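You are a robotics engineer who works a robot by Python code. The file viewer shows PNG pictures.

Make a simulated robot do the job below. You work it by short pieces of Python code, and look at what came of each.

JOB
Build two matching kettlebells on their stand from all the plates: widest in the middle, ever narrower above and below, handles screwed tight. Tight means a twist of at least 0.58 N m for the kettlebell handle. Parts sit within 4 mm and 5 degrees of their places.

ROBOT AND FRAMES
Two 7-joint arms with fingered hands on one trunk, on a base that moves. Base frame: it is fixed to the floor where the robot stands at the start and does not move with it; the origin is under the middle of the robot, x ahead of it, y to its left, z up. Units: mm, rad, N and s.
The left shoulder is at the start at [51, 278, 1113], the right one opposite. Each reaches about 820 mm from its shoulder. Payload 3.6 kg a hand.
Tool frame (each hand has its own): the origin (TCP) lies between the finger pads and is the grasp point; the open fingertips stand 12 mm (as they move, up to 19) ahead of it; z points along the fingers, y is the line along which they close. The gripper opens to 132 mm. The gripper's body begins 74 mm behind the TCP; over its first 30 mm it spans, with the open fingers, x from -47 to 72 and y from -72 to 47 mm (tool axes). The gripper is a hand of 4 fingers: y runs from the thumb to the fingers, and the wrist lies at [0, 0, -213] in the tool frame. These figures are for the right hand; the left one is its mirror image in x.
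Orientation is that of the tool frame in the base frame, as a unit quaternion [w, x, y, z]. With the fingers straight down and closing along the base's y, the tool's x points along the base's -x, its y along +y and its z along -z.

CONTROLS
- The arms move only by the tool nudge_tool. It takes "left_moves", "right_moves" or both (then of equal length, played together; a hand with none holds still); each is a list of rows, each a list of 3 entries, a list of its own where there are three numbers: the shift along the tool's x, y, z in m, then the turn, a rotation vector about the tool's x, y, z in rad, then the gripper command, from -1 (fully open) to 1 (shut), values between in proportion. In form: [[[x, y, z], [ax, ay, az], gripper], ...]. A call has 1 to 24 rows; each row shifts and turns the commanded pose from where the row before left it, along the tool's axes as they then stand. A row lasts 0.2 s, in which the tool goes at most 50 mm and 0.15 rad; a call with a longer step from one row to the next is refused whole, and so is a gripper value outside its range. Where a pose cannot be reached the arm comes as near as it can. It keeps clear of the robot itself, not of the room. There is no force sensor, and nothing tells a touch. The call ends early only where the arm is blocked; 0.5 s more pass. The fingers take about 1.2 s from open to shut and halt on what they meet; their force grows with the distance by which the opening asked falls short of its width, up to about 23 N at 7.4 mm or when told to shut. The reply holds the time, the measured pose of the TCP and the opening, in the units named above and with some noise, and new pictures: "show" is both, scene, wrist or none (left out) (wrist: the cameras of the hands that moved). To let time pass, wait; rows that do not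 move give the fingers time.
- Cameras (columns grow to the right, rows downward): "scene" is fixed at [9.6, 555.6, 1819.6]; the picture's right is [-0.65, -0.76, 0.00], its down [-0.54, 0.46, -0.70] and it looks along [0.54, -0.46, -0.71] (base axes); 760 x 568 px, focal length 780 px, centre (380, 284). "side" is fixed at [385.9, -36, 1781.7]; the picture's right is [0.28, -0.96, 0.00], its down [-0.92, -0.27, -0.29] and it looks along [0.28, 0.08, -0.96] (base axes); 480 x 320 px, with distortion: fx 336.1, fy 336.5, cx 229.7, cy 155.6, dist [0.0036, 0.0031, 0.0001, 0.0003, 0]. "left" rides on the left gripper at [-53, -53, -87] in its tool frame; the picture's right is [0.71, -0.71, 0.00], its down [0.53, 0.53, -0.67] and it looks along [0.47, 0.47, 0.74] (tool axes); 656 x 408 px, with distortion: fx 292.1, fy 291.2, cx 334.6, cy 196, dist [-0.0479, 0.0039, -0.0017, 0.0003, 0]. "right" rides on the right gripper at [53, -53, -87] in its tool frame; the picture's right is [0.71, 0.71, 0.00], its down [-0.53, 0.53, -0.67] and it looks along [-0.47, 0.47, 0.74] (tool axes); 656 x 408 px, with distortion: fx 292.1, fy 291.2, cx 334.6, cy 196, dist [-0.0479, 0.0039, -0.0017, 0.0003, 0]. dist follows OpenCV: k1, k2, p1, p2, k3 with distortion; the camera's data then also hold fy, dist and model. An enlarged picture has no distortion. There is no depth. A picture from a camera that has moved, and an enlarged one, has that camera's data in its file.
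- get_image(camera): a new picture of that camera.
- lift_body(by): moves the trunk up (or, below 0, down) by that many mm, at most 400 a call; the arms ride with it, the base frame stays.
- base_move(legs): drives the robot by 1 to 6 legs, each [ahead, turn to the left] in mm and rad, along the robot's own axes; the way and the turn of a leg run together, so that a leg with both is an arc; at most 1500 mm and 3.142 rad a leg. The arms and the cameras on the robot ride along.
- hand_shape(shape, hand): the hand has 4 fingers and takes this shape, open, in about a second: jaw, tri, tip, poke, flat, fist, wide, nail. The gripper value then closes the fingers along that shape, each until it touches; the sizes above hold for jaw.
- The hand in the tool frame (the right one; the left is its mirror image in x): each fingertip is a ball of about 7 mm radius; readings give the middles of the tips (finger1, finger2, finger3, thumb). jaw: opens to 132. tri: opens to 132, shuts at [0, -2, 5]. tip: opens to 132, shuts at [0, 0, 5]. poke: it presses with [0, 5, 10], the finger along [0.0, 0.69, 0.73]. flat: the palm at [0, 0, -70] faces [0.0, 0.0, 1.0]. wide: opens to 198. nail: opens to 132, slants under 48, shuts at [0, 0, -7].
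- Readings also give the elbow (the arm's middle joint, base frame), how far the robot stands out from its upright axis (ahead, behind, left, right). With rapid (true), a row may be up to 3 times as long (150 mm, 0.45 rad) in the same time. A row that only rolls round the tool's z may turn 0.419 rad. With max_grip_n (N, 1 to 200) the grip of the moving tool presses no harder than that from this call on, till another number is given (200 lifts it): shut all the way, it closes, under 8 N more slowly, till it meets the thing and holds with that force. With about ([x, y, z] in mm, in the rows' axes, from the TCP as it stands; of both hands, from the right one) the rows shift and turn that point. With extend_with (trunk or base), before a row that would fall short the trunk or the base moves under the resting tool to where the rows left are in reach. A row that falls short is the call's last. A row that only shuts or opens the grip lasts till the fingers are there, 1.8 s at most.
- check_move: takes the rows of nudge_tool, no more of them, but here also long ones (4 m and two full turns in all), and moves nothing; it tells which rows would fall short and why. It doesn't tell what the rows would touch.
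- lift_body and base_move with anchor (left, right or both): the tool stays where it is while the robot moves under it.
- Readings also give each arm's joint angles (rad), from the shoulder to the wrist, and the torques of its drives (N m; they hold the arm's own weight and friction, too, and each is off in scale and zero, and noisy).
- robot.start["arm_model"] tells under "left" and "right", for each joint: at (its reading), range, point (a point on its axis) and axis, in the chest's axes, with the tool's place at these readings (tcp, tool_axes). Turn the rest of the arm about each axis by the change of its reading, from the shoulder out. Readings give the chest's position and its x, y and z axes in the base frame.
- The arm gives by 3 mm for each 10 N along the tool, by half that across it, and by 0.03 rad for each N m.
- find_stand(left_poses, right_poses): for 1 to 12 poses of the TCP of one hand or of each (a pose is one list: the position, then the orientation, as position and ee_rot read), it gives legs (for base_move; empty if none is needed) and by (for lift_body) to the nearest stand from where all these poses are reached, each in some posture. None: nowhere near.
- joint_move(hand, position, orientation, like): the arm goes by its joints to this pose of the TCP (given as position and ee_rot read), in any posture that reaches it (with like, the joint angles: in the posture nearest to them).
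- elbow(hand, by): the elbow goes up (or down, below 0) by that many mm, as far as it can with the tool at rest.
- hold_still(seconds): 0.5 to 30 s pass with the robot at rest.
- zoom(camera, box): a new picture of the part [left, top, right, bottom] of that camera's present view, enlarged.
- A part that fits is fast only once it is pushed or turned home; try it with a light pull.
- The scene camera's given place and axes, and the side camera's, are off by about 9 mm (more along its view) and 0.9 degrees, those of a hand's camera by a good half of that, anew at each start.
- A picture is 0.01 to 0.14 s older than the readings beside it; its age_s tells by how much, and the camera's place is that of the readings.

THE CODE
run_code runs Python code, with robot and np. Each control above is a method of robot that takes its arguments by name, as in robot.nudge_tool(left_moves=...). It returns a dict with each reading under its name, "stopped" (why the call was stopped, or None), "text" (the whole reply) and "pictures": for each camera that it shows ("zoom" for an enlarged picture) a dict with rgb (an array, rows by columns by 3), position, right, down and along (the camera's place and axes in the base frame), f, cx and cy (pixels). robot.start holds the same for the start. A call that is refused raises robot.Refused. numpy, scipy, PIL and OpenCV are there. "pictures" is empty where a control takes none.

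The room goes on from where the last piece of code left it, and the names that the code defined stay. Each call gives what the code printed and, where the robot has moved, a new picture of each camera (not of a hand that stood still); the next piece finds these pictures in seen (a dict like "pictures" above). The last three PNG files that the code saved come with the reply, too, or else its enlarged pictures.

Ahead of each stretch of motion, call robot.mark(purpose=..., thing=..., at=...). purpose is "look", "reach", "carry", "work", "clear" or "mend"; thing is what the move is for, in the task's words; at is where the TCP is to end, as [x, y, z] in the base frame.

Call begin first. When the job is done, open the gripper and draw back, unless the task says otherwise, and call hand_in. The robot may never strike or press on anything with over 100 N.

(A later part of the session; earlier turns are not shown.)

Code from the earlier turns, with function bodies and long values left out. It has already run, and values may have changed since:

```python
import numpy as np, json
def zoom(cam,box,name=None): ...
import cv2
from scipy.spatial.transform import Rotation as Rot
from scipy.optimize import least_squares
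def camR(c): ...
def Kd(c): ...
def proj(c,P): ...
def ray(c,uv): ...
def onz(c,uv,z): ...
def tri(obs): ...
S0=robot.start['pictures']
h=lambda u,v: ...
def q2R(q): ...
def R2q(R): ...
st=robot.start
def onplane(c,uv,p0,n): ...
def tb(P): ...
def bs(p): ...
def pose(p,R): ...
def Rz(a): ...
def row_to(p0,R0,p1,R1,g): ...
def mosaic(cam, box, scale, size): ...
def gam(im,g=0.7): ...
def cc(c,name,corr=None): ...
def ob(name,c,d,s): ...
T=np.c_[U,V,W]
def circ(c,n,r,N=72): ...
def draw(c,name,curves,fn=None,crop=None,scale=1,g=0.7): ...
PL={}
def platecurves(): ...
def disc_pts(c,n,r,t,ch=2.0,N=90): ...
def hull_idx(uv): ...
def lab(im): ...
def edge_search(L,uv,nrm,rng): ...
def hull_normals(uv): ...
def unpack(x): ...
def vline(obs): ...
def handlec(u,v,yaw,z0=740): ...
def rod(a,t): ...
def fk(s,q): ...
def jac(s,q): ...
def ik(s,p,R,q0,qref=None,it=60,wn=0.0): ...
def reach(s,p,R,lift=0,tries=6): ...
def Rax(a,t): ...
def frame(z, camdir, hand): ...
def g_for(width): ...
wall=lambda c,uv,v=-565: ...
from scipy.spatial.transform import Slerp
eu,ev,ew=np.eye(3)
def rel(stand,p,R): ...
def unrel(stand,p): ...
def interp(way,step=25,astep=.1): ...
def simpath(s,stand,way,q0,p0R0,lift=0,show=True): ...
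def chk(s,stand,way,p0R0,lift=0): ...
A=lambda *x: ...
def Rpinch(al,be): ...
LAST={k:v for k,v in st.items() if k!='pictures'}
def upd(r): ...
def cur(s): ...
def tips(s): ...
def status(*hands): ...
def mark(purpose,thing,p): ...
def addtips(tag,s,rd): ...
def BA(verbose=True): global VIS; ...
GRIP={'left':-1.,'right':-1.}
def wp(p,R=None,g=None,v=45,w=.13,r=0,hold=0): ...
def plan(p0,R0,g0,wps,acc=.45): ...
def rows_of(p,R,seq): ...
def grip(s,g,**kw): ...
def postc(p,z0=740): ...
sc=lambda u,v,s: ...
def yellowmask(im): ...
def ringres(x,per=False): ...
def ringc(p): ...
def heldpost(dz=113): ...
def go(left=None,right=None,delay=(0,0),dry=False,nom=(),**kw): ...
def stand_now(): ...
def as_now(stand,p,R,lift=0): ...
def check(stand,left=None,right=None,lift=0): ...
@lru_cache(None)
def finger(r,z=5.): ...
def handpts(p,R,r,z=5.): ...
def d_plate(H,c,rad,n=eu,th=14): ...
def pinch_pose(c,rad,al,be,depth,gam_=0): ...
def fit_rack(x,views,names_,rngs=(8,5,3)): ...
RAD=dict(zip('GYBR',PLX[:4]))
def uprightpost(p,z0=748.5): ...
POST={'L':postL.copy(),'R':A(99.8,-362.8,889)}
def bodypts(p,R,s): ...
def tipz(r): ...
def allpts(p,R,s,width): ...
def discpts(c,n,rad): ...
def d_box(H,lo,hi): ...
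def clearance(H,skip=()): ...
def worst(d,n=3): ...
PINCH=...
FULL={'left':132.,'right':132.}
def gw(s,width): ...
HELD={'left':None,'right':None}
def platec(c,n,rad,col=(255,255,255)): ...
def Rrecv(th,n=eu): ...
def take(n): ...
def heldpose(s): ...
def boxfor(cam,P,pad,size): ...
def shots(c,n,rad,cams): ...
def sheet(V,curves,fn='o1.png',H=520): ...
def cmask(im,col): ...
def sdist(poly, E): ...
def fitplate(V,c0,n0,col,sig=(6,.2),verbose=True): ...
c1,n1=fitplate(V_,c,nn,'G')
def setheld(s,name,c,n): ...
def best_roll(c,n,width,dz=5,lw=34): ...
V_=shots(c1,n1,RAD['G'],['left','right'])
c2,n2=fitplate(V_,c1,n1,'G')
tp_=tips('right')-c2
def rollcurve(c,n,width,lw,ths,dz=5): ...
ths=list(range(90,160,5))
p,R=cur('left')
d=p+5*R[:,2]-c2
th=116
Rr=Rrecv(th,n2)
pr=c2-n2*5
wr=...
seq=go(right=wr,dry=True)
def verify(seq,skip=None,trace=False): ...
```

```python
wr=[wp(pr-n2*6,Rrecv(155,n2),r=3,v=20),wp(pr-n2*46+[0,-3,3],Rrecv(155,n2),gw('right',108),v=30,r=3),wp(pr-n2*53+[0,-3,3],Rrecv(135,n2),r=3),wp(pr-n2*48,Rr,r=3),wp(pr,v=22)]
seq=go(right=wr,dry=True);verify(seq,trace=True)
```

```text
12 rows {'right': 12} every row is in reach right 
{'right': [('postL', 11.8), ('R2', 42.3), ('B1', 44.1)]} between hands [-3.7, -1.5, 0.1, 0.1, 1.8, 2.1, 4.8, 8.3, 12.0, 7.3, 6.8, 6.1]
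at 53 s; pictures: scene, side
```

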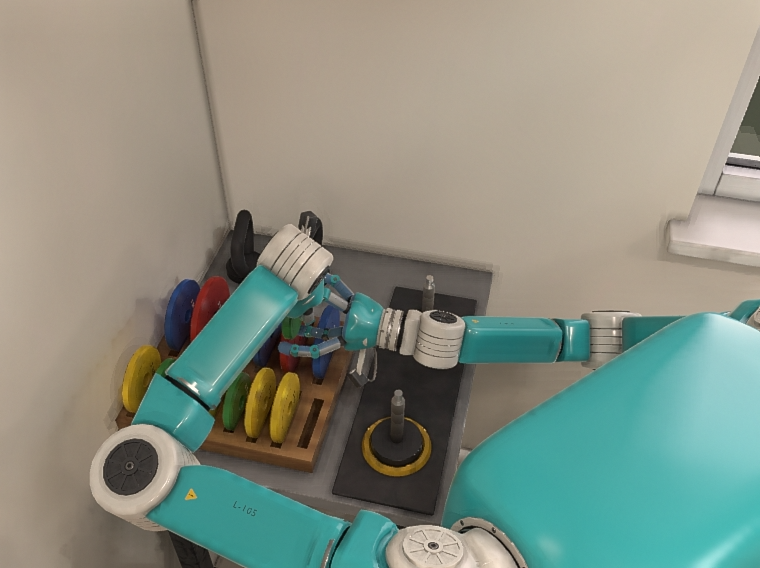

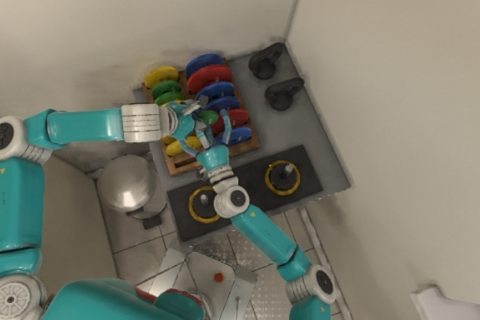

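```python
wr=[wp(pr-n2*6,Rrecv(157,n2),r=3,v=20),wp(pr-n2*50+[0,-2,2],Rrecv(156,n2),gw('right',108),v=30,r=3),wp(pr-n2*57+[0,-3,3],Rrecv(135,n2),r=3),wp(pr-n2*48,Rr,r=3),wp(pr,v=22)]
seq=go(right=wr,dry=True);verify(seq,trace=True)
mark('mend','first green plate',pr)
go(right=wr);status()
V_=shots(c2,n2,RAD['G'],['left','right']);c3,n3=fitplate(V_,c2,n2,'G');sheet(V_,platec(c3,n3,RAD['G']))
tp_=tips('right')-c3;print('tips along normal',tp_@n3,'radius',np.linalg.norm(tp_-np.outer(tp_@n3,n3),axis=1))
```

```text
13 rows {'right': 13} every row is in reach right 
{'right': [('postL', 9.1), ('R2', 42.1), ('B1', 44.1)]} between hands [-3.6, -1.5, 1.8, 2.6, 6.3, 5.7, 6.2, 8.4, 10.5, 12.9, 7.1, 6.7, 6.1]
right rows 13 err [ 1.1 -1.8 -0.2] rot deg [ 0.09  0.22 -0.07]
left p [ 267.7 -151.4 1007.4] z [0.24, -0.481, -0.844] w 21.4 elbow [ 299.  214. 1099.] q [ 1.32  0.9  -0.84  1.9  -1.96  1.5  -0.35]
   tips [[-13.4, 0.2, 3.9], [-0.5, 13.8, 4.0], [12.9, 0.5, 2.7], [-0.3, -11.9, 1.9]] tq [18.09, 4.98, 8.14, 0.21, -0.82, -0.93, -0.07]
right p [ 268.6 -169.3  970.1] z [0.997, 0.049, 0.058] w 106.7 elbow [-208. -260.  876.] q [ 0.78  0.06 -0.77  1.57 -0.2  -0.45  1.06]
   tips [[59.6, -0.4, 5.7], [-0.1, 61.1, 5.0], [-61.3, -0.6, 4.9], [0.4, -60.0, 5.2]] tq [11.23, -0.64, 2.19, 4.46, -0.28, 0.58, 0.07]
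t 56.2 stopped None base [-230.75   98.27] -42.3 chest [134.4, 38.9, 1096.3]
fit [ 273.5 -169.   971.6] [0.995, 0.006, 0.099] shift [ 1.  -1.8  1. ] {'left': (132, 408), 'right': (222, 428)}
tips along normal [-1.05  3.15  1.49 -3.06] radius [59.2  59.85 61.73 61.09]
at 56 s; pictures: scene, right, side, o1.png
```

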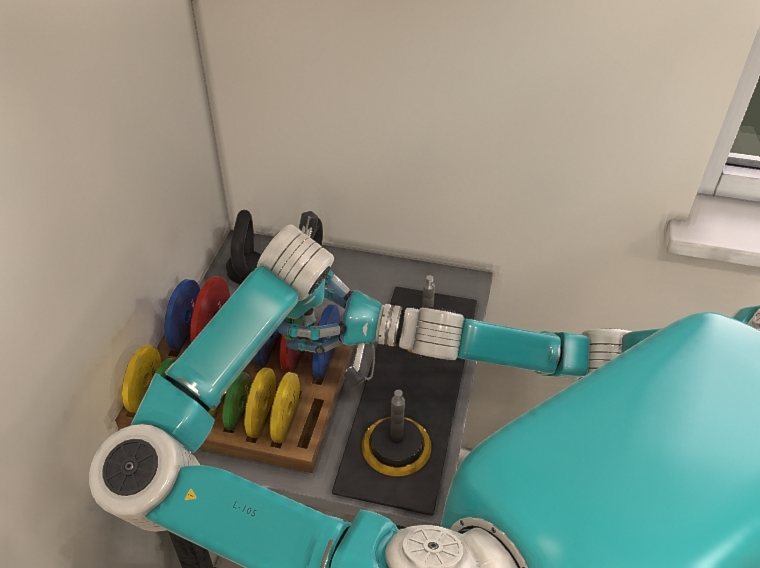

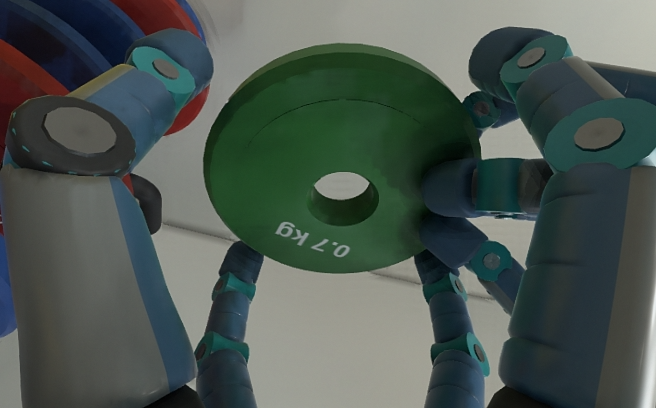

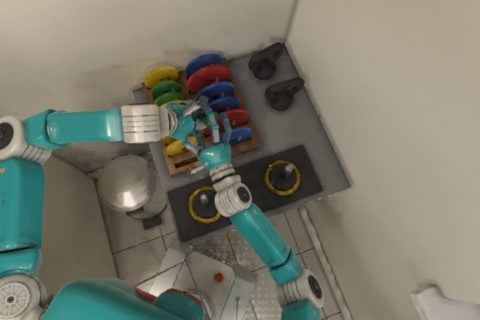

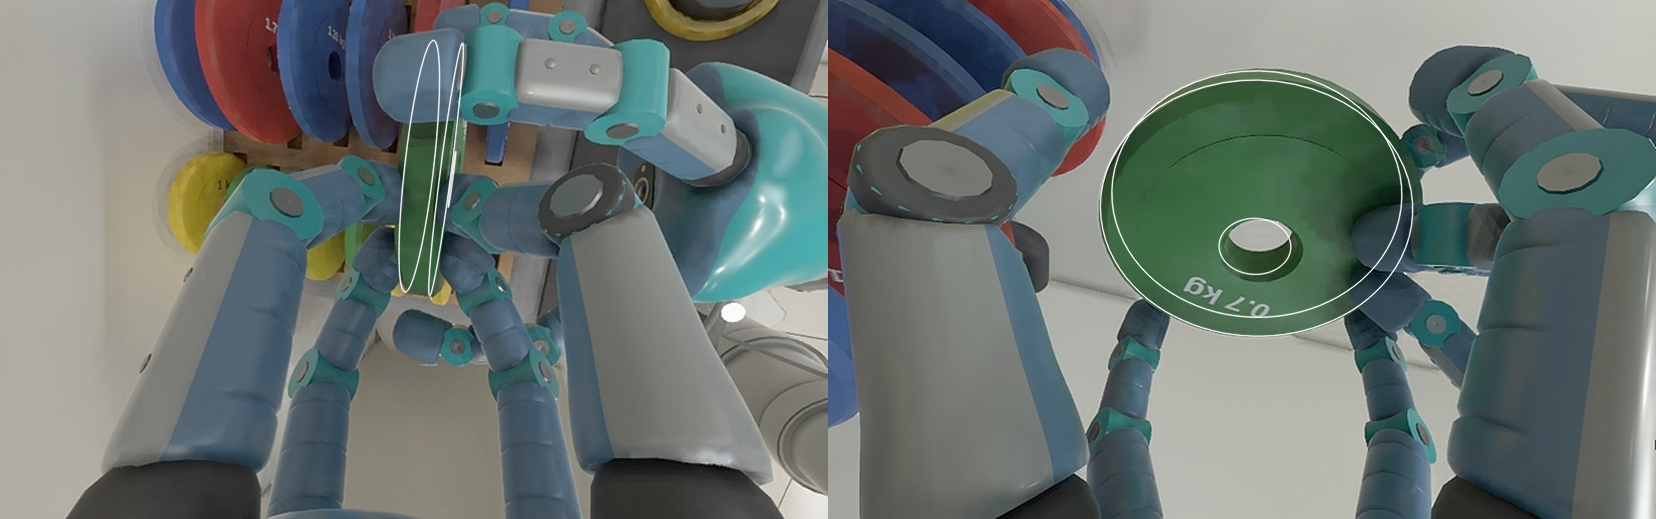

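```python
mark('reach','first green plate',pr)
grip('right',1);status()
V_=shots(c2,n2,RAD['G'],['left','right']);sheet(V_,platec(c2,n2,RAD['G']))
```

```text
left p [ 267.7 -151.4 1007.3] z [0.238, -0.482, -0.843] w 21.6 elbow [ 302.  213. 1099.] q [ 1.32  0.9  -0.84  1.9  -1.96  1.5  -0.35]
   tips [[-13.4, 0.2, 3.9], [-0.5, 13.8, 4.0], [12.9, 0.5, 2.7], [-0.3, -11.9, 1.9]] tq [18.32, 5.05, 8.24, 0.01, -0.96, -0.91, -0.09]
right p [ 268.7 -169.6  970.5] z [0.997, 0.048, 0.058] w 85.4 elbow [-208. -264.  875.] q [ 0.78  0.06 -0.76  1.57 -0.2  -0.45  1.06]
   tips [[50.6, 0.5, 5.6], [0.9, 49.1, 5.6], [-48.3, 0.3, 5.1], [0.0, -51.2, 4.9]] tq [10.48, -1.19, 2.06, 3.9, -0.33, 0.68, 0.03]
t 58.2 stopped None base [-230.75   98.27] -42.3 chest [134.5, 38.9, 1096.3]
at 58 s; pictures: scene, right, side, o1.png
```

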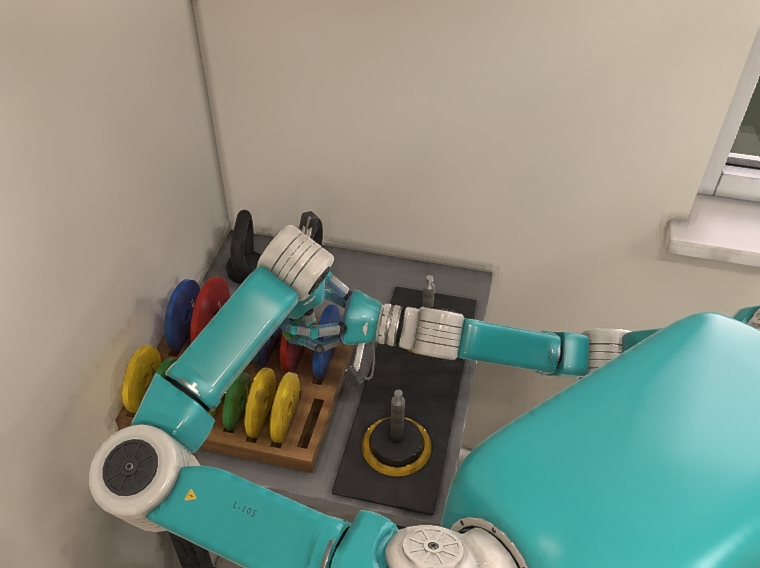

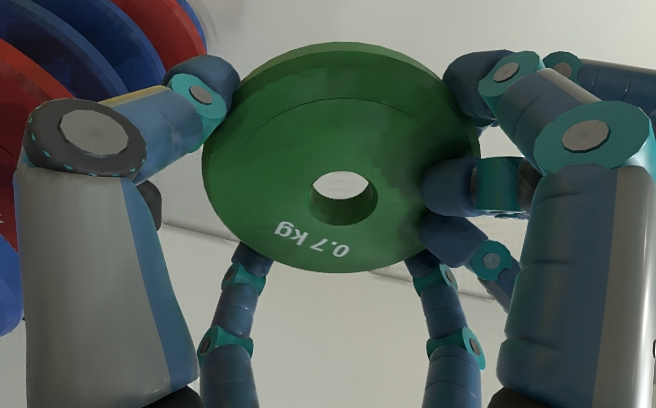

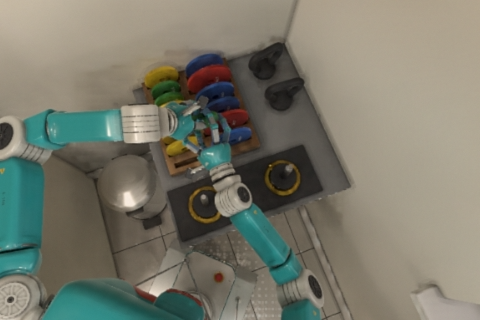

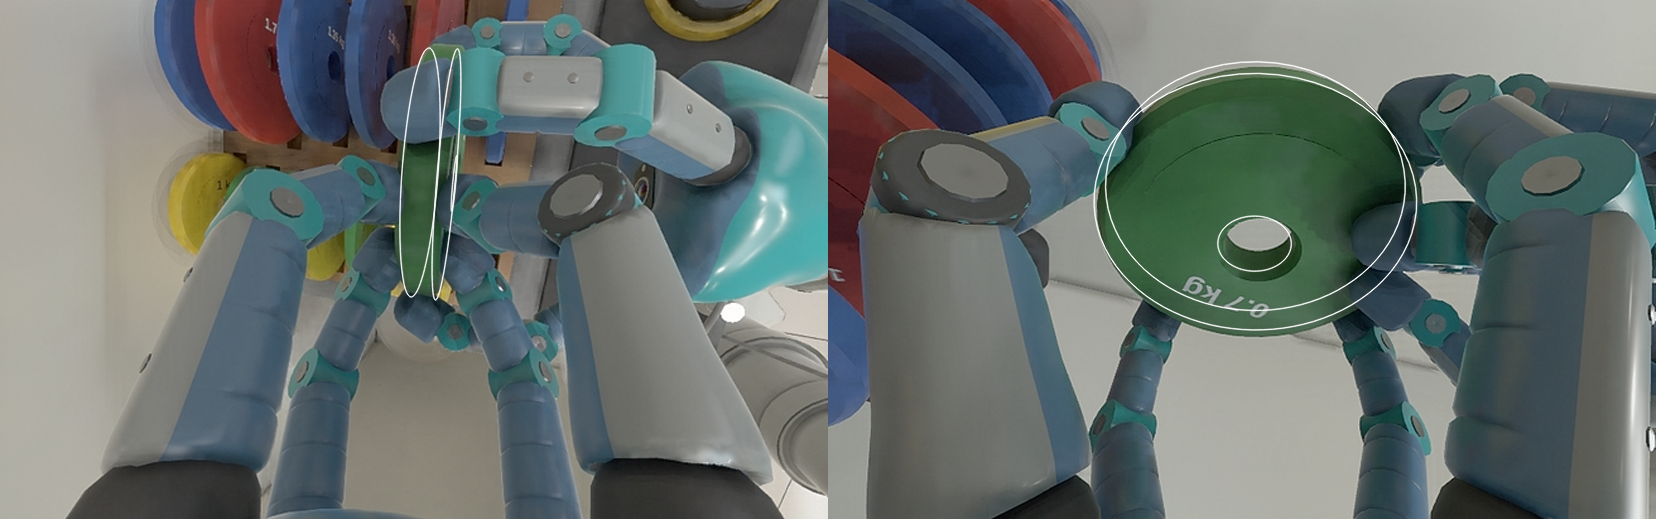

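```python
setheld('right','G1',c2,n2);HELD['left']=None
p,R=cur('left');ax=R[:,2]-n2*(R[:,2]@n2);ax/=np.linalg.norm(ax)
wl=[wp(p,R,gw('left',29),hold=2),wp(p-ax*30,R,v=15,r=8),wp(p-R[:,2]*65,R,gw('left',35),v=30)]
seq=go(left=wl,dry=True);verify(seq,trace=True)
mark('clear','first green plate',p-R[:,2]*65)
go(left=wl);status()
HOLE=[10.7,6.]
def fitplate(V,c0,n0,col,sig=(6,.2),verbose=True,fithole=False):
    rad=RAD[col];a=np.cross(n0,[0,1.,0] if abs(n0[1])<.9 else [1.,0,0]);a/=np.linalg.norm(a);b=np.cross(n0,a);D=[]
    def pose(x): n=n0+x[3]*a+x[4]*b;return c0+x[:3],n/np.linalg.norm(n)
    def poly(cam,x):
        c,n=pose(x);P=disc_pts(bs(c),T@n,rad,14,N=48);P=P[(P-cam['position'])@cam['along']>10];uv=proj(cam,P);return uv[hull_idx(uv)]
    def hole(cam,x,E):
        c,n=pose(x);hr=x[5] if fithole else HOLE[0]
        return np.maximum(*[sdist(proj(cam,circ(bs(c+n*s*HOLE[1]),T@n,hr,32)[:-1]),E) for s in(-1,1)])
    x=np.r_[np.zeros(5),[HOLE[0]] if fithole else []]
    for k,z in V.items():
        cam=cc(z,k);m=cmask(z['rgb'],col);cs,_=cv2.findContours(m,cv2.RETR_LIST,cv2.CHAIN_APPROX_NONE);cs=[q[:,0] for q in cs if len(q)>30]
        if not cs: continue
        E=np.vstack(cs).astype(float);E=E[(E[:,0]>2)&(E[:,1]>2)&(E[:,0]<m.shape[1]-3)&(E[:,1]<m.shape[0]-3)]
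        s=cam['f']/np.linalg.norm(bs(c0)-cam['position']);Eo=E[np.abs(sdist(poly(cam,x),E))<12*s]
        Eh=E[np.abs(hole(cam,x,E))<9*s] if k=='right' else E[:0]
        if len(Eo)>10: D.append((k,cam,Eo[::max(1,int(s))],Eh,s))
    def res(x): return np.concatenate([(sdist(poly(cam,x),E)+.5)/s*(1 if k in('left','right') else .7) for k,cam,E,Eh,s in D]+[(hole(cam,x,Eh)-.5)/s for k,cam,E,Eh,s in D if len(Eh)]+[x[:3]/sig[0],x[3:5]/sig[1]])
    for fs in(2.5,1.2,.5,.3): x=least_squares(res,x,loss='cauchy',f_scale=fs,x_scale=[1,1,1,.02,.02,1][:len(x)],max_nfev=25).x
    c,n=pose(x)
    if verbose: print('fit',c.round(1),n.round(3).tolist(),'shift',x[:3].round(1),x[5:],{k:(int((np.abs(sdist(poly(cam,x),E)+.5)/s<.7).sum()),len(E),len(Eh)) for k,cam,E,Eh,s in D})
    return c,n
def intool(z,k='right'):
    # tool pose that belongs to this hand picture
    Rn=np.array([[.7071,.7071,0],[-.5267,.5267,-.6672],[-.4718,.4718,.7448]]) if k=='right' else None
    return None
V_=shots(c2,n2,RAD['G'],['right','scene','side','left'])
c4,n4=fitplate({'right':V_['right']},c2,n2,'G',fithole=True);c5,n5=fitplate(V_,c2,n2,'G',fithole=True);sheet(V_,platec(c4,n4,RAD['G']))
p,R=cur('right');print(R.T@(c4-p),R.T@n4,R.T@(c5-p),R.T@n5)
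```

```text
8 rows {'left': 8} every row is in reach left 
{'left': [('R2', 134.9), ('Y2', 135.2), ('B1', 141.8)]} between hands [-0.9, -0.9, -0.9, 0.1, 3.0, 11.9, 24.1, 38.1]
left rows 8 err [-0.8  0.4 -0.1] rot deg [-0.32 -0.21  0.01]
left p [ 251.4 -119.7 1062. ] z [0.241, -0.487, -0.84] w 32.9 elbow [ 302.  229. 1129.] q [ 1.39  0.98 -0.76  1.99 -1.83  1.6  -0.31]
   tips [[-24.6, 0.5, 5.5], [-0.9, 24.2, 6.0], [24.1, 0.2, 6.3], [-0.2, -24.5, 6.7]] tq [13.38, 4.35, 5.46, -0.36, -0.14, -0.18, -0.04]
right p [ 269.5 -169.1  968.5] z [0.997, 0.05, 0.057] w 85.4 elbow [-212. -260.  873.] q [ 0.78  0.06 -0.77  1.57 -0.2  -0.45  1.06]
   tips [[50.6, 0.5, 5.6], [0.1, 48.1, 5.4], [-49.2, -0.4, 5.1], [0.0, -51.2, 4.9]] tq [13.93, -1.7, 3.92, 7.01, -0.72, 1.71, 0.1]
t 60.9 stopped None base [-230.75   98.27] -42.3 chest [134.5, 38.9, 1096.3]
fit [ 270.5 -165.4  969. ] [0.998, 0.033, 0.047] shift [-1.9  1.8 -1.6] [11.87] {'right': (288, 418, 117)}
fit [ 271.1 -165.8  968.9] [0.998, 0.031, 0.062] shift [-1.4  1.4 -1.7] [11.83] {'right': (278, 418, 117), 'scene': (43, 145, 0), 'side': (117, 345, 0), 'left': (121, 244, 0)}
[ 3.58 -0.78  1.21] [-0.02 -0.    1.  ] [ 3.13 -0.78  1.73] [-0.02  0.01  1.  ]
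at 61 s; pictures: scene, left, side, o1.png
```

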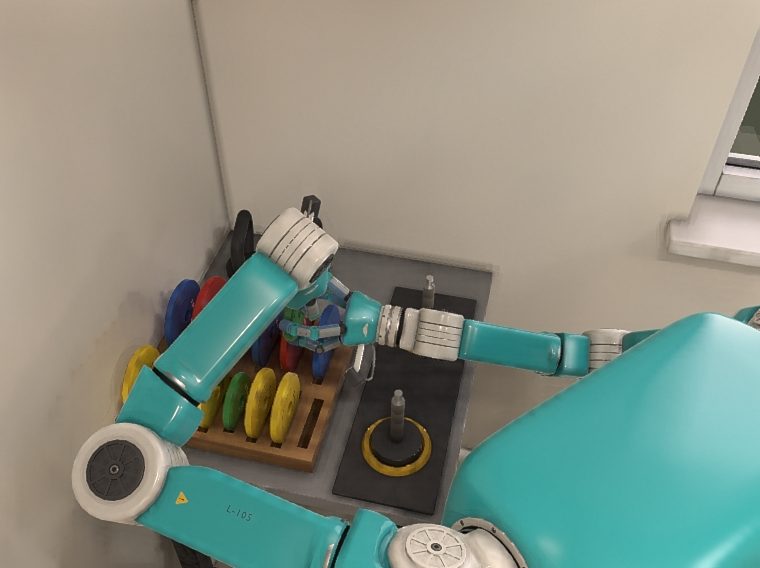

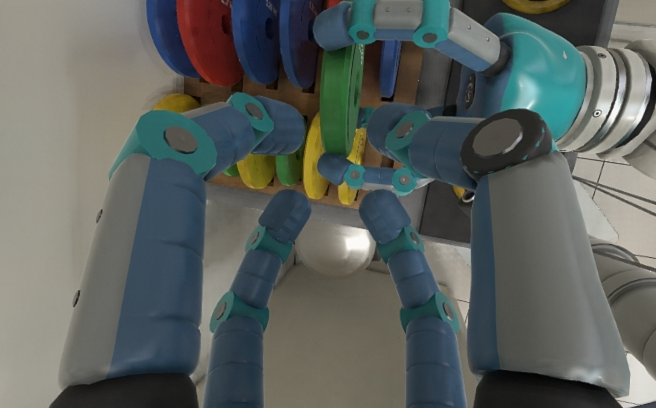

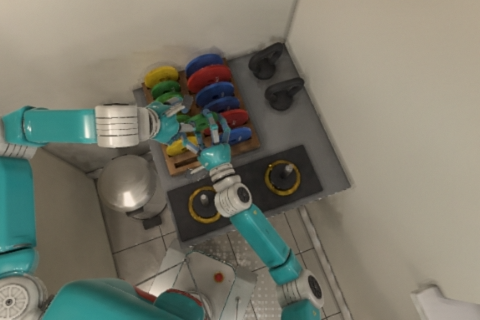

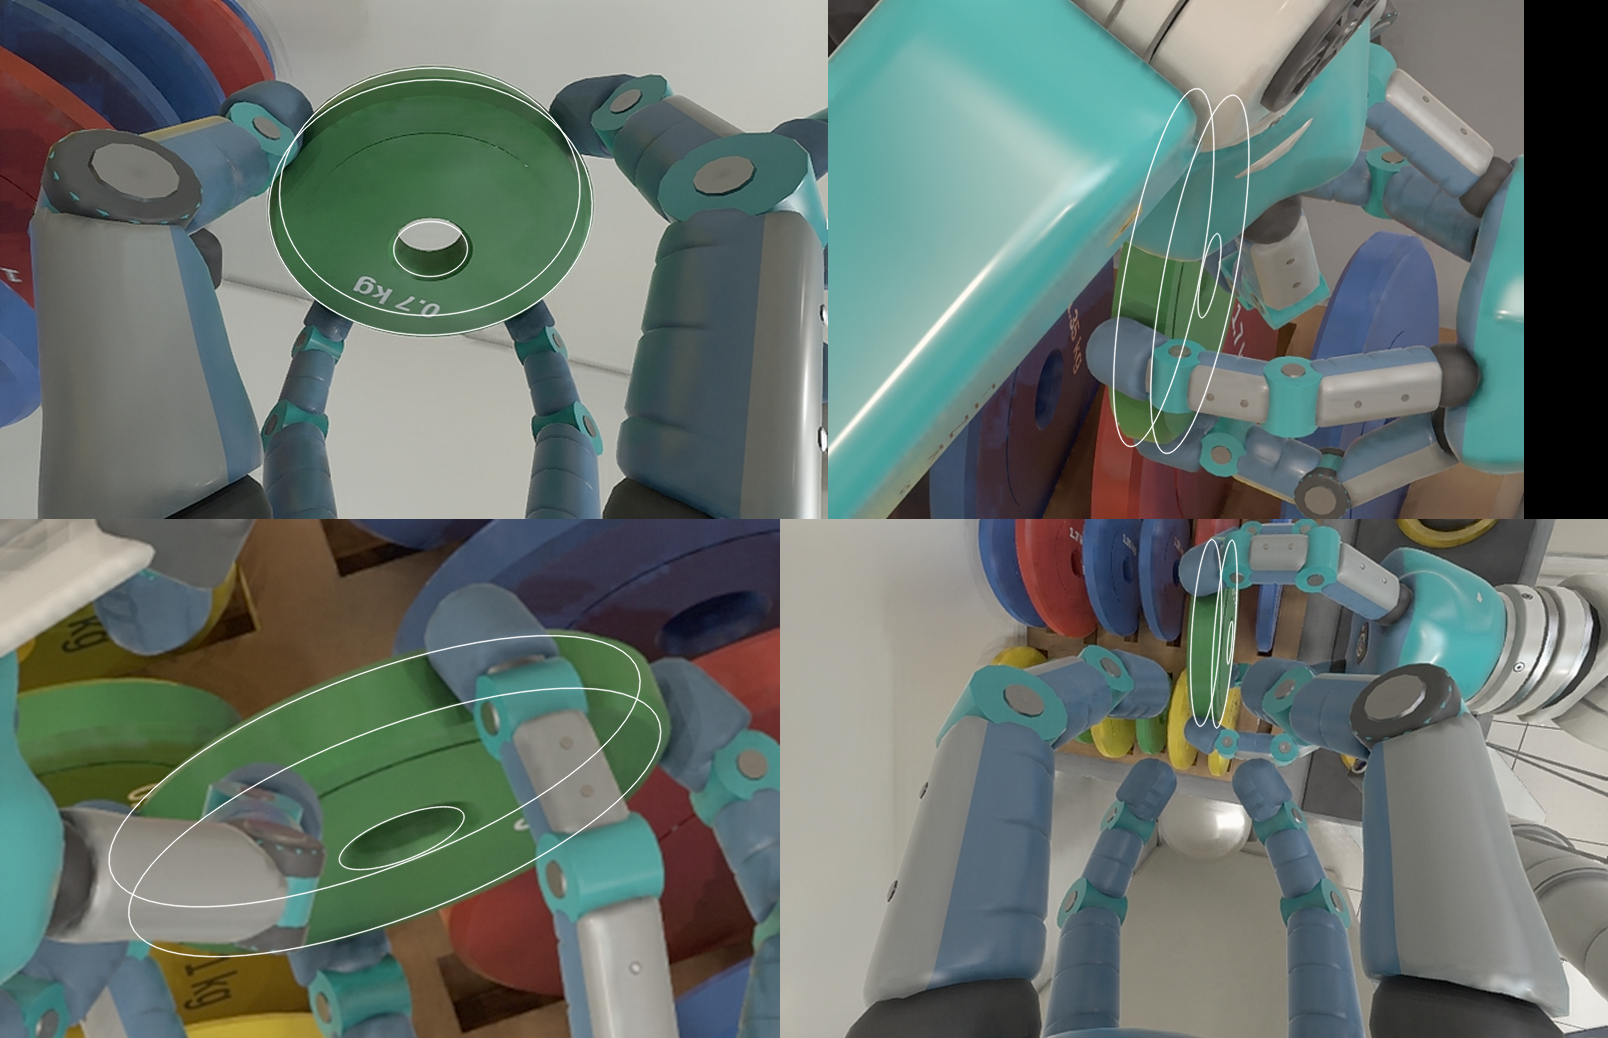

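```python
CAMT={}
for s in('left','right'):
    p,R=np.array(st[s+'_position']),q2R(st[s+'_ee_rot']);c=S0[s];CAMT[s]=(R.T@(c['position']-p),camR(c)@R);print(CAMT[s])
def toolof(z,s):
    u_,_,vt=np.linalg.svd(camR(z).T@CAMT[s][1]);R=u_@vt;return tb(z['position']-R@CAMT[s][0]),T.T@R
HOLE=[11.8,6.]
def seat(name,z=None,show=True):
    z=z or zoom('right',[0,0,656,408]);p,R=toolof(z,'right');tp=np.array(LAST['right_fingertips'])
    c0=HELD['right'][1] if HELD['right'] else A(0,0,4)
    c,n=fitplate({'right':z},p+R@A(0,0,c0[2]),R[:,2],name[0],verbose=False)
    HELD['right']=(name,R.T@(c-p),R.T@n)
    print('in hand',HELD['right'][1].round(1),'tilt deg',np.degrees(HELD['right'][2][:2]).round(1),'tips middle',round((tp[0,0]+tp[2,0])/2,1),round((tp[1,1]+tp[3,1])/2,1),'tips z',tp[:,2])
    return z,platec(c,n,RAD[name[0]])
z,cs=seat('G1',V_['right'])
def over_post(k,zb,camdir=None):
    # right hand pose that holds the plate level on the post's axis with its underside at zb
    _,c,n=HELD['right'];R=frame(-ew,camdir if camdir is not None else A(-.35,.94,0),'right')
    nw=R@n;R=Rot.from_rotvec(np.cross(nw,-ew)).as_matrix()@R
    return A(POST[k][0],POST[k][1],zb+7)-R@c,R
def pregrasp(n,back=45):
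    p,R=pinch_pose(PL[n],RAD[n[0]],*PINCH[n]);d=R[:,2].copy();d[0]*=.35;d/=np.linalg.norm(d);return p-d*back,p,R
PINCH['Y2']=(30,11,24,12)
pp,Rp=over_post('R',897);p,R=cur('right')
wr=[wp(A(190,-260,960),Slerp([0,1],Rot.from_matrix([R,Rp]))(.5).as_matrix(),r=60,v=40,w=.12),wp(pp+[0,0,18],Rp,r=12,v=40,w=.12),wp(pp,v=15)]
pre,pg,Rg=pregrasp('Y2');pl,Rl=cur('left')
wl=[wp([262,-50,980],Rg,r=50,v=35),wp(pre,v=30)]
seq=go(left=wl,right=wr,delay=(3,0),dry=True);verify(seq,trace=True)
print(worst(clearance(allpts(pg,Rg,'left',35))))
```

```text
(array([-53. , -51.2, -87.4]), array([[ 0.71, -0.71, -0.  ],
       [ 0.52,  0.53, -0.67],
       [ 0.47,  0.47,  0.74]]))
(array([ 53.57, -53.71, -87.69]), array([[ 0.71,  0.7 , -0.  ],
       [-0.52,  0.53, -0.67],
       [-0.47,  0.47,  0.74]]))
in hand [ 0.6 -1.2  2.4] tilt deg [-1.  -0.1] tips middle 0.7 -1.6 tips z [5.6 5.4 5.1 4.9]
17 rows {'left': 12, 'right': 17} every row is in reach left 
{'left': [('Y2', 14.8), ('Y3', 24.3), ('G4', 66.3)], 'right': [('postR', 15.6), ('postL', 51.8), ('B1', 55.1)]} between hands [44.4, 44.4, 46.2, 51.1, 54.5, 62.0, 82.1, 103.5, 122.7, 138.7, 153.3, 166.2, 183.6, 201.6, 217.2, 227.5, 231.8]
[('Y3', 2.4), ('Y2', 3.0), ('rack', 39.1)]
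at 61 s; pictures: scene, side
```

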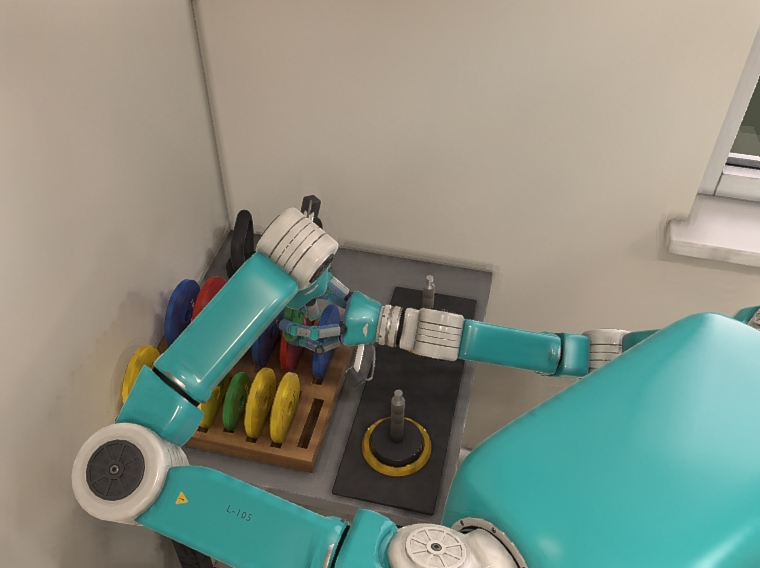

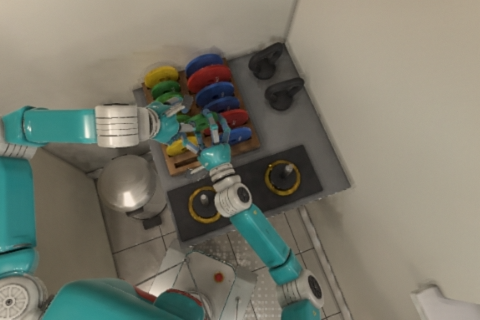

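```python
print(cur('right')[0],toolof(V_['right'],'right')[0],[toolof(robot.get_image(camera='right')['pictures']['right'],'right')[0] for i in range(3)])
mark('carry','first green plate',pp)
r=go(left=wl,right=wr,delay=(3,0),show='wrist');status()
print(toolof(r['pictures']['right'],'right')[0],[toolof(robot.get_image(camera='right')['pictures']['right'],'right')[0] for i in range(3)])
z,cs=seat('G1');c,nn=heldpose('right');print(c,nn)
V_={'right':z,**shots(c,nn,RAD['G'],['scene','side','left'])}
sheet(V_,platec(c,nn,RAD['G'])+[(x,(0,255,255)) for x in uprightpost(POST['R'])]+platec(PL['Y2'],eu,RAD['Y']))
```

```text
[ 269.55 -169.1   968.5 ] [ 268.16 -166.54  969.79] [array([ 268.16, -166.54,  969.79]), array([ 268.16, -166.54,  969.79]), array([ 268.16, -166.54,  969.79])]
left rows 17 err [ 0.3 -0.5  0.9] rot deg [ 0.19 -0.11 -0.09]
right rows 17 err [0.2 0.2 2.7] rot deg [ 0.36  0.12 -0.09]
left p [277.  -74.9 874.7] z [0.192, -0.488, -0.851] w 33.3 elbow [ 291.  316. 1030.] q [ 0.92  1.07 -0.85  2.1  -2.13  1.26 -0.4 ]
   tips [[-24.6, 0.5, 5.5], [-0.9, 24.2, 6.0], [24.1, 0.2, 6.3], [-0.2, -24.5, 6.7]] tq [11.91, 5.51, 5.45, 1.07, -0.13, -0.3, -0.08]
right p [ 101.3 -363.6  909.1] z [0.007, 0.02, -1.0] w 85.0 elbow [-186. -384. 1066.] q [ 1.37  0.48 -0.89  1.2   1.29 -1.79  0.59]
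   tips [[50.6, 0.5, 5.6], [0.3, 48.6, 5.0], [-49.2, -0.4, 5.1], [0.0, -51.2, 4.9]] tq [18.27, 6.34, 5.94, 1.94, -0.01, 0.15, 0.11]
t 65.5 stopped None base [-230.75   98.27] -42.3 chest [134.6, 38.6, 1095.6]
[  99.56 -362.33  907.59] [array([  99.56, -362.33,  907.59]), array([  99.56, -362.33,  907.59]), array([  99.56, -362.33,  907.59])]
in hand [ 0.9 -1.1  3. ] tilt deg [-1.2 -0. ] tips middle 0.7 -1.3 tips z [5.6 5.  5.1 4.9]
[ 100.64 -362.25  906.13] [-0.  0. -1.]
at 65 s; pictures: scene, right, left, side, o1.png
```

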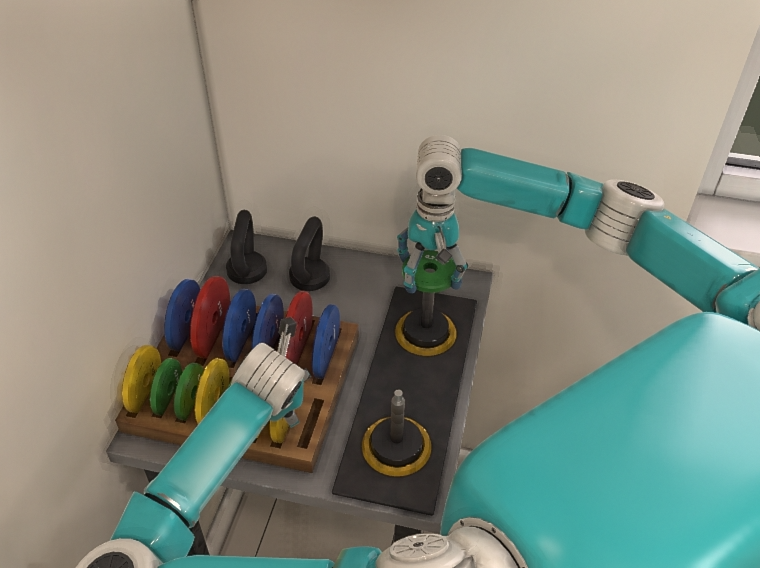

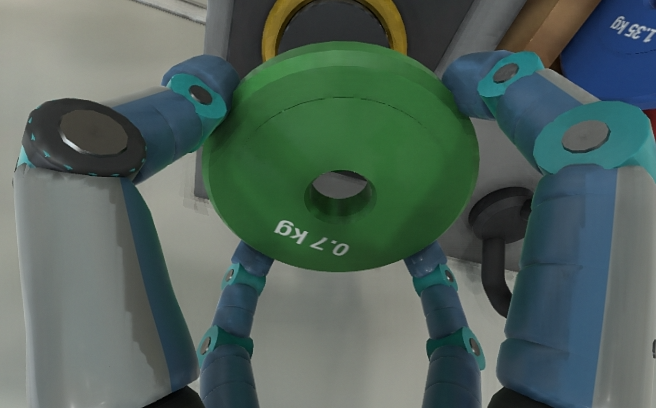

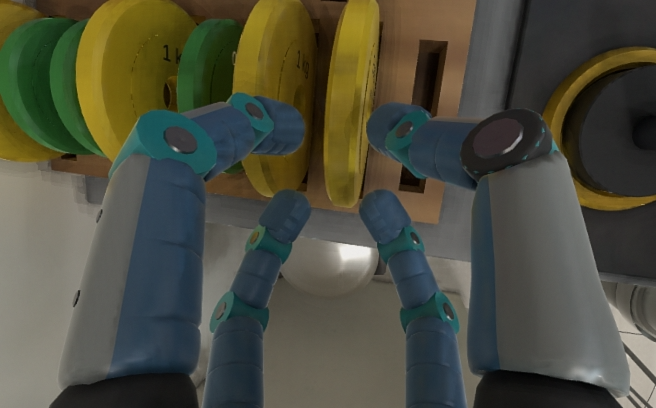

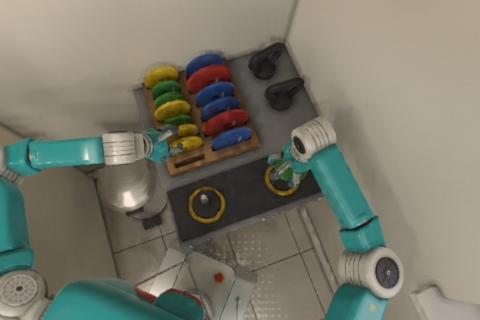

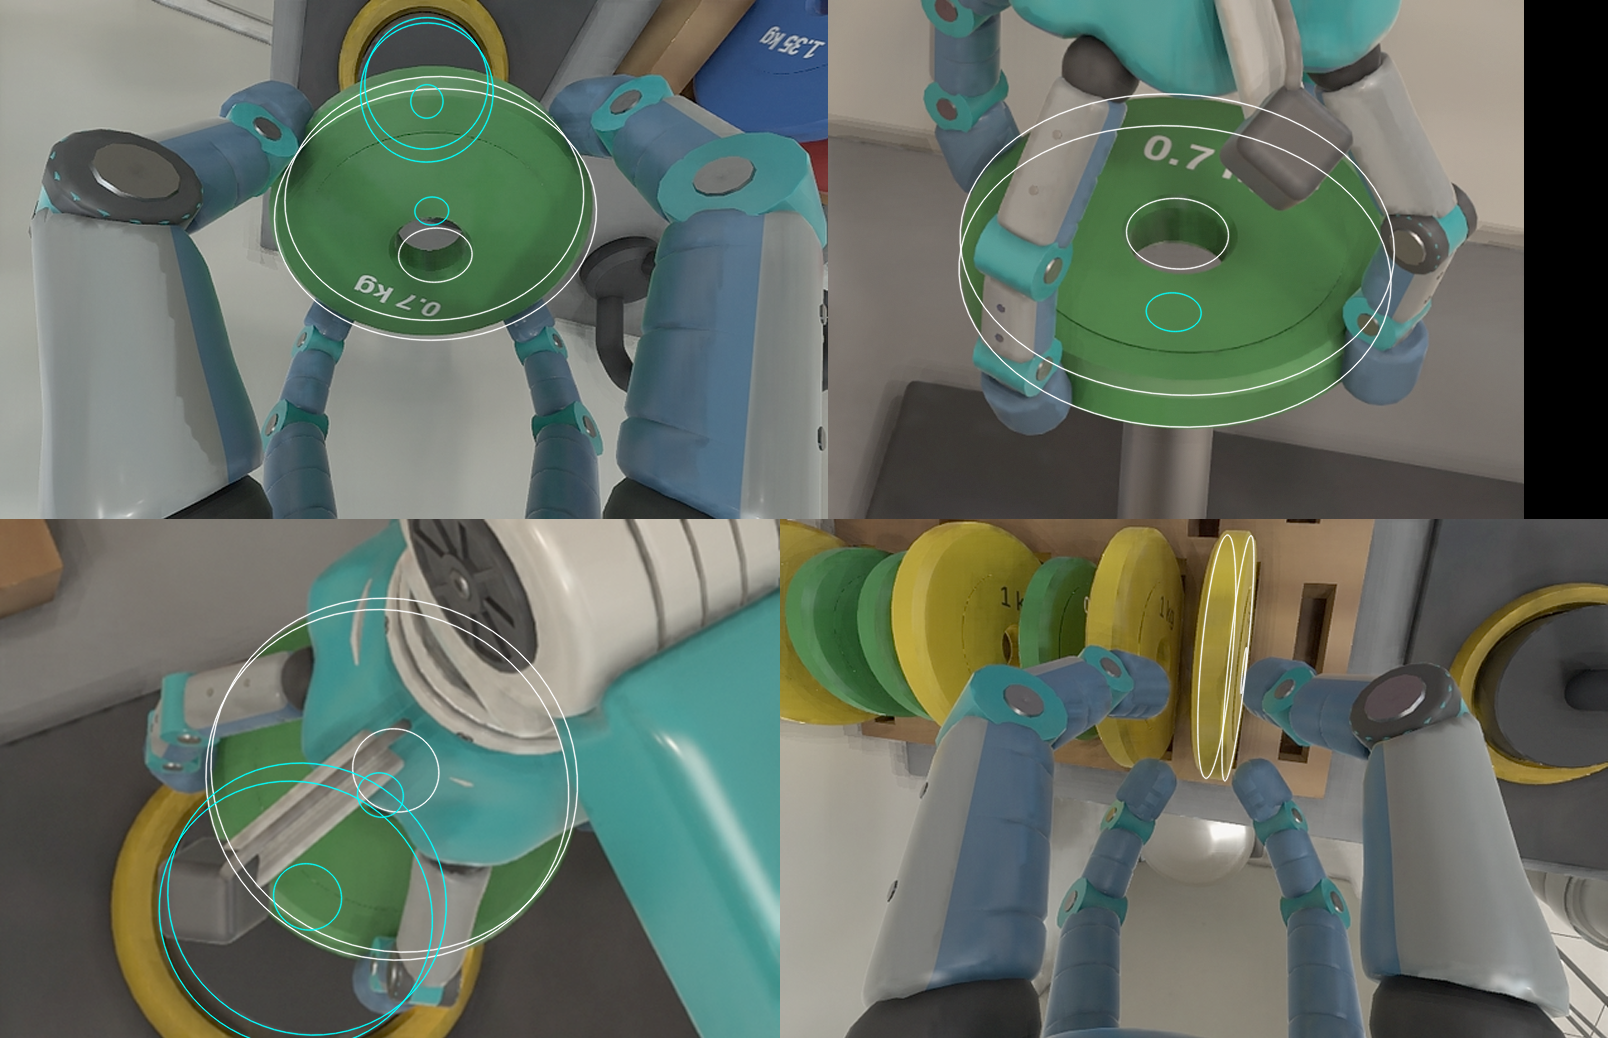

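```python
p,R=cur('right');pt=toolof(z,'right')[0];pm=(p+pt)/2;c=pm+R@HELD['right'][1];d=np.r_[POST['R'][:2]-c[:2],0];print(d)
zoff=p[2]-pm[2]
wr=[wp(p+d+[0,0,-6],R,v=8,r=2),wp(np.r_[(p+d)[:2],870],v=14,r=2),wp(np.r_[(p+d)[:2],822+zoff],v=20)]
wl=[wp(pg,Rg,v=14)]
seq=go(left=wl,right=wr,dry=True);verify(seq,{'right':['postR']})
mark('carry','first green plate',[POST['R'][0],POST['R'][1],822])
r=go(left=wl,right=wr);status()
z,cs=seat('G1');c,nn=heldpose('right');print(c,nn)
V_={'right':z,**shots(c,nn,RAD['G'],['scene','left'])}
sheet(V_,[(x,(0,255,255)) for x in uprightpost(POST['R'])]+platec(PL['Y2'],eu,RAD['Y']))
```

```text
[ 0.51 -0.97  0.  ]
7 rows {'left': 4, 'right': 7} every row is in reach left 
{'left': [('Y2', 1.9), ('Y3', 2.4), ('rack', 39.1)], 'right': [('table', 61.2), ('rack', 86.8), ('B1', 108.0)]} between hands (213.2, 5)
left rows 7 err [-1.3 -1.2 -0.5] rot deg [ 0.26 -0.02 -0.1 ]
right rows 7 err [-1.3 -0.4 -0.4] rot deg [-0.   -0.    0.07]
left p [278.4 -98.1 834.4] z [0.19, -0.487, -0.852] w 33.3 elbow [ 286.  293. 1005.] q [ 0.89  0.98 -0.91  2.   -2.23  1.21 -0.42]
   tips [[-24.6, 0.5, 5.5], [-0.9, 24.2, 6.0], [24.1, 0.2, 6.3], [-0.2, -24.5, 6.7]] tq [12.37, 5.64, 5.44, 1.45, -0.13, -0.32, -0.07]
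right p [ 100.5 -365.   822.4] z [0.007, 0.02, -1.0] w 85.0 elbow [-191. -375. 1027.] q [ 1.26  0.45 -0.97  1.15  1.22 -1.64  0.55]
   tips [[50.6, 0.5, 5.6], [0.3, 48.6, 5.0], [-49.2, -0.4, 5.1], [0.0, -51.2, 4.9]] tq [18.15, 5.68, 5.61, 2.05, -0.08, 0.26, 0.02]
t 67.3 stopped None base [-230.75   98.27] -42.3 chest [134.6, 38.7, 1096.4]
in hand [ 0.9 -1.4  3.1] tilt deg [-1.4  0.3] tips middle 0.7 -1.3 tips z [5.6 5.  5.1 4.9]
[  99.64 -363.49  819.33] [ 0. -0. -1.]
at 67 s; pictures: scene, right, left, side, o1.png
```

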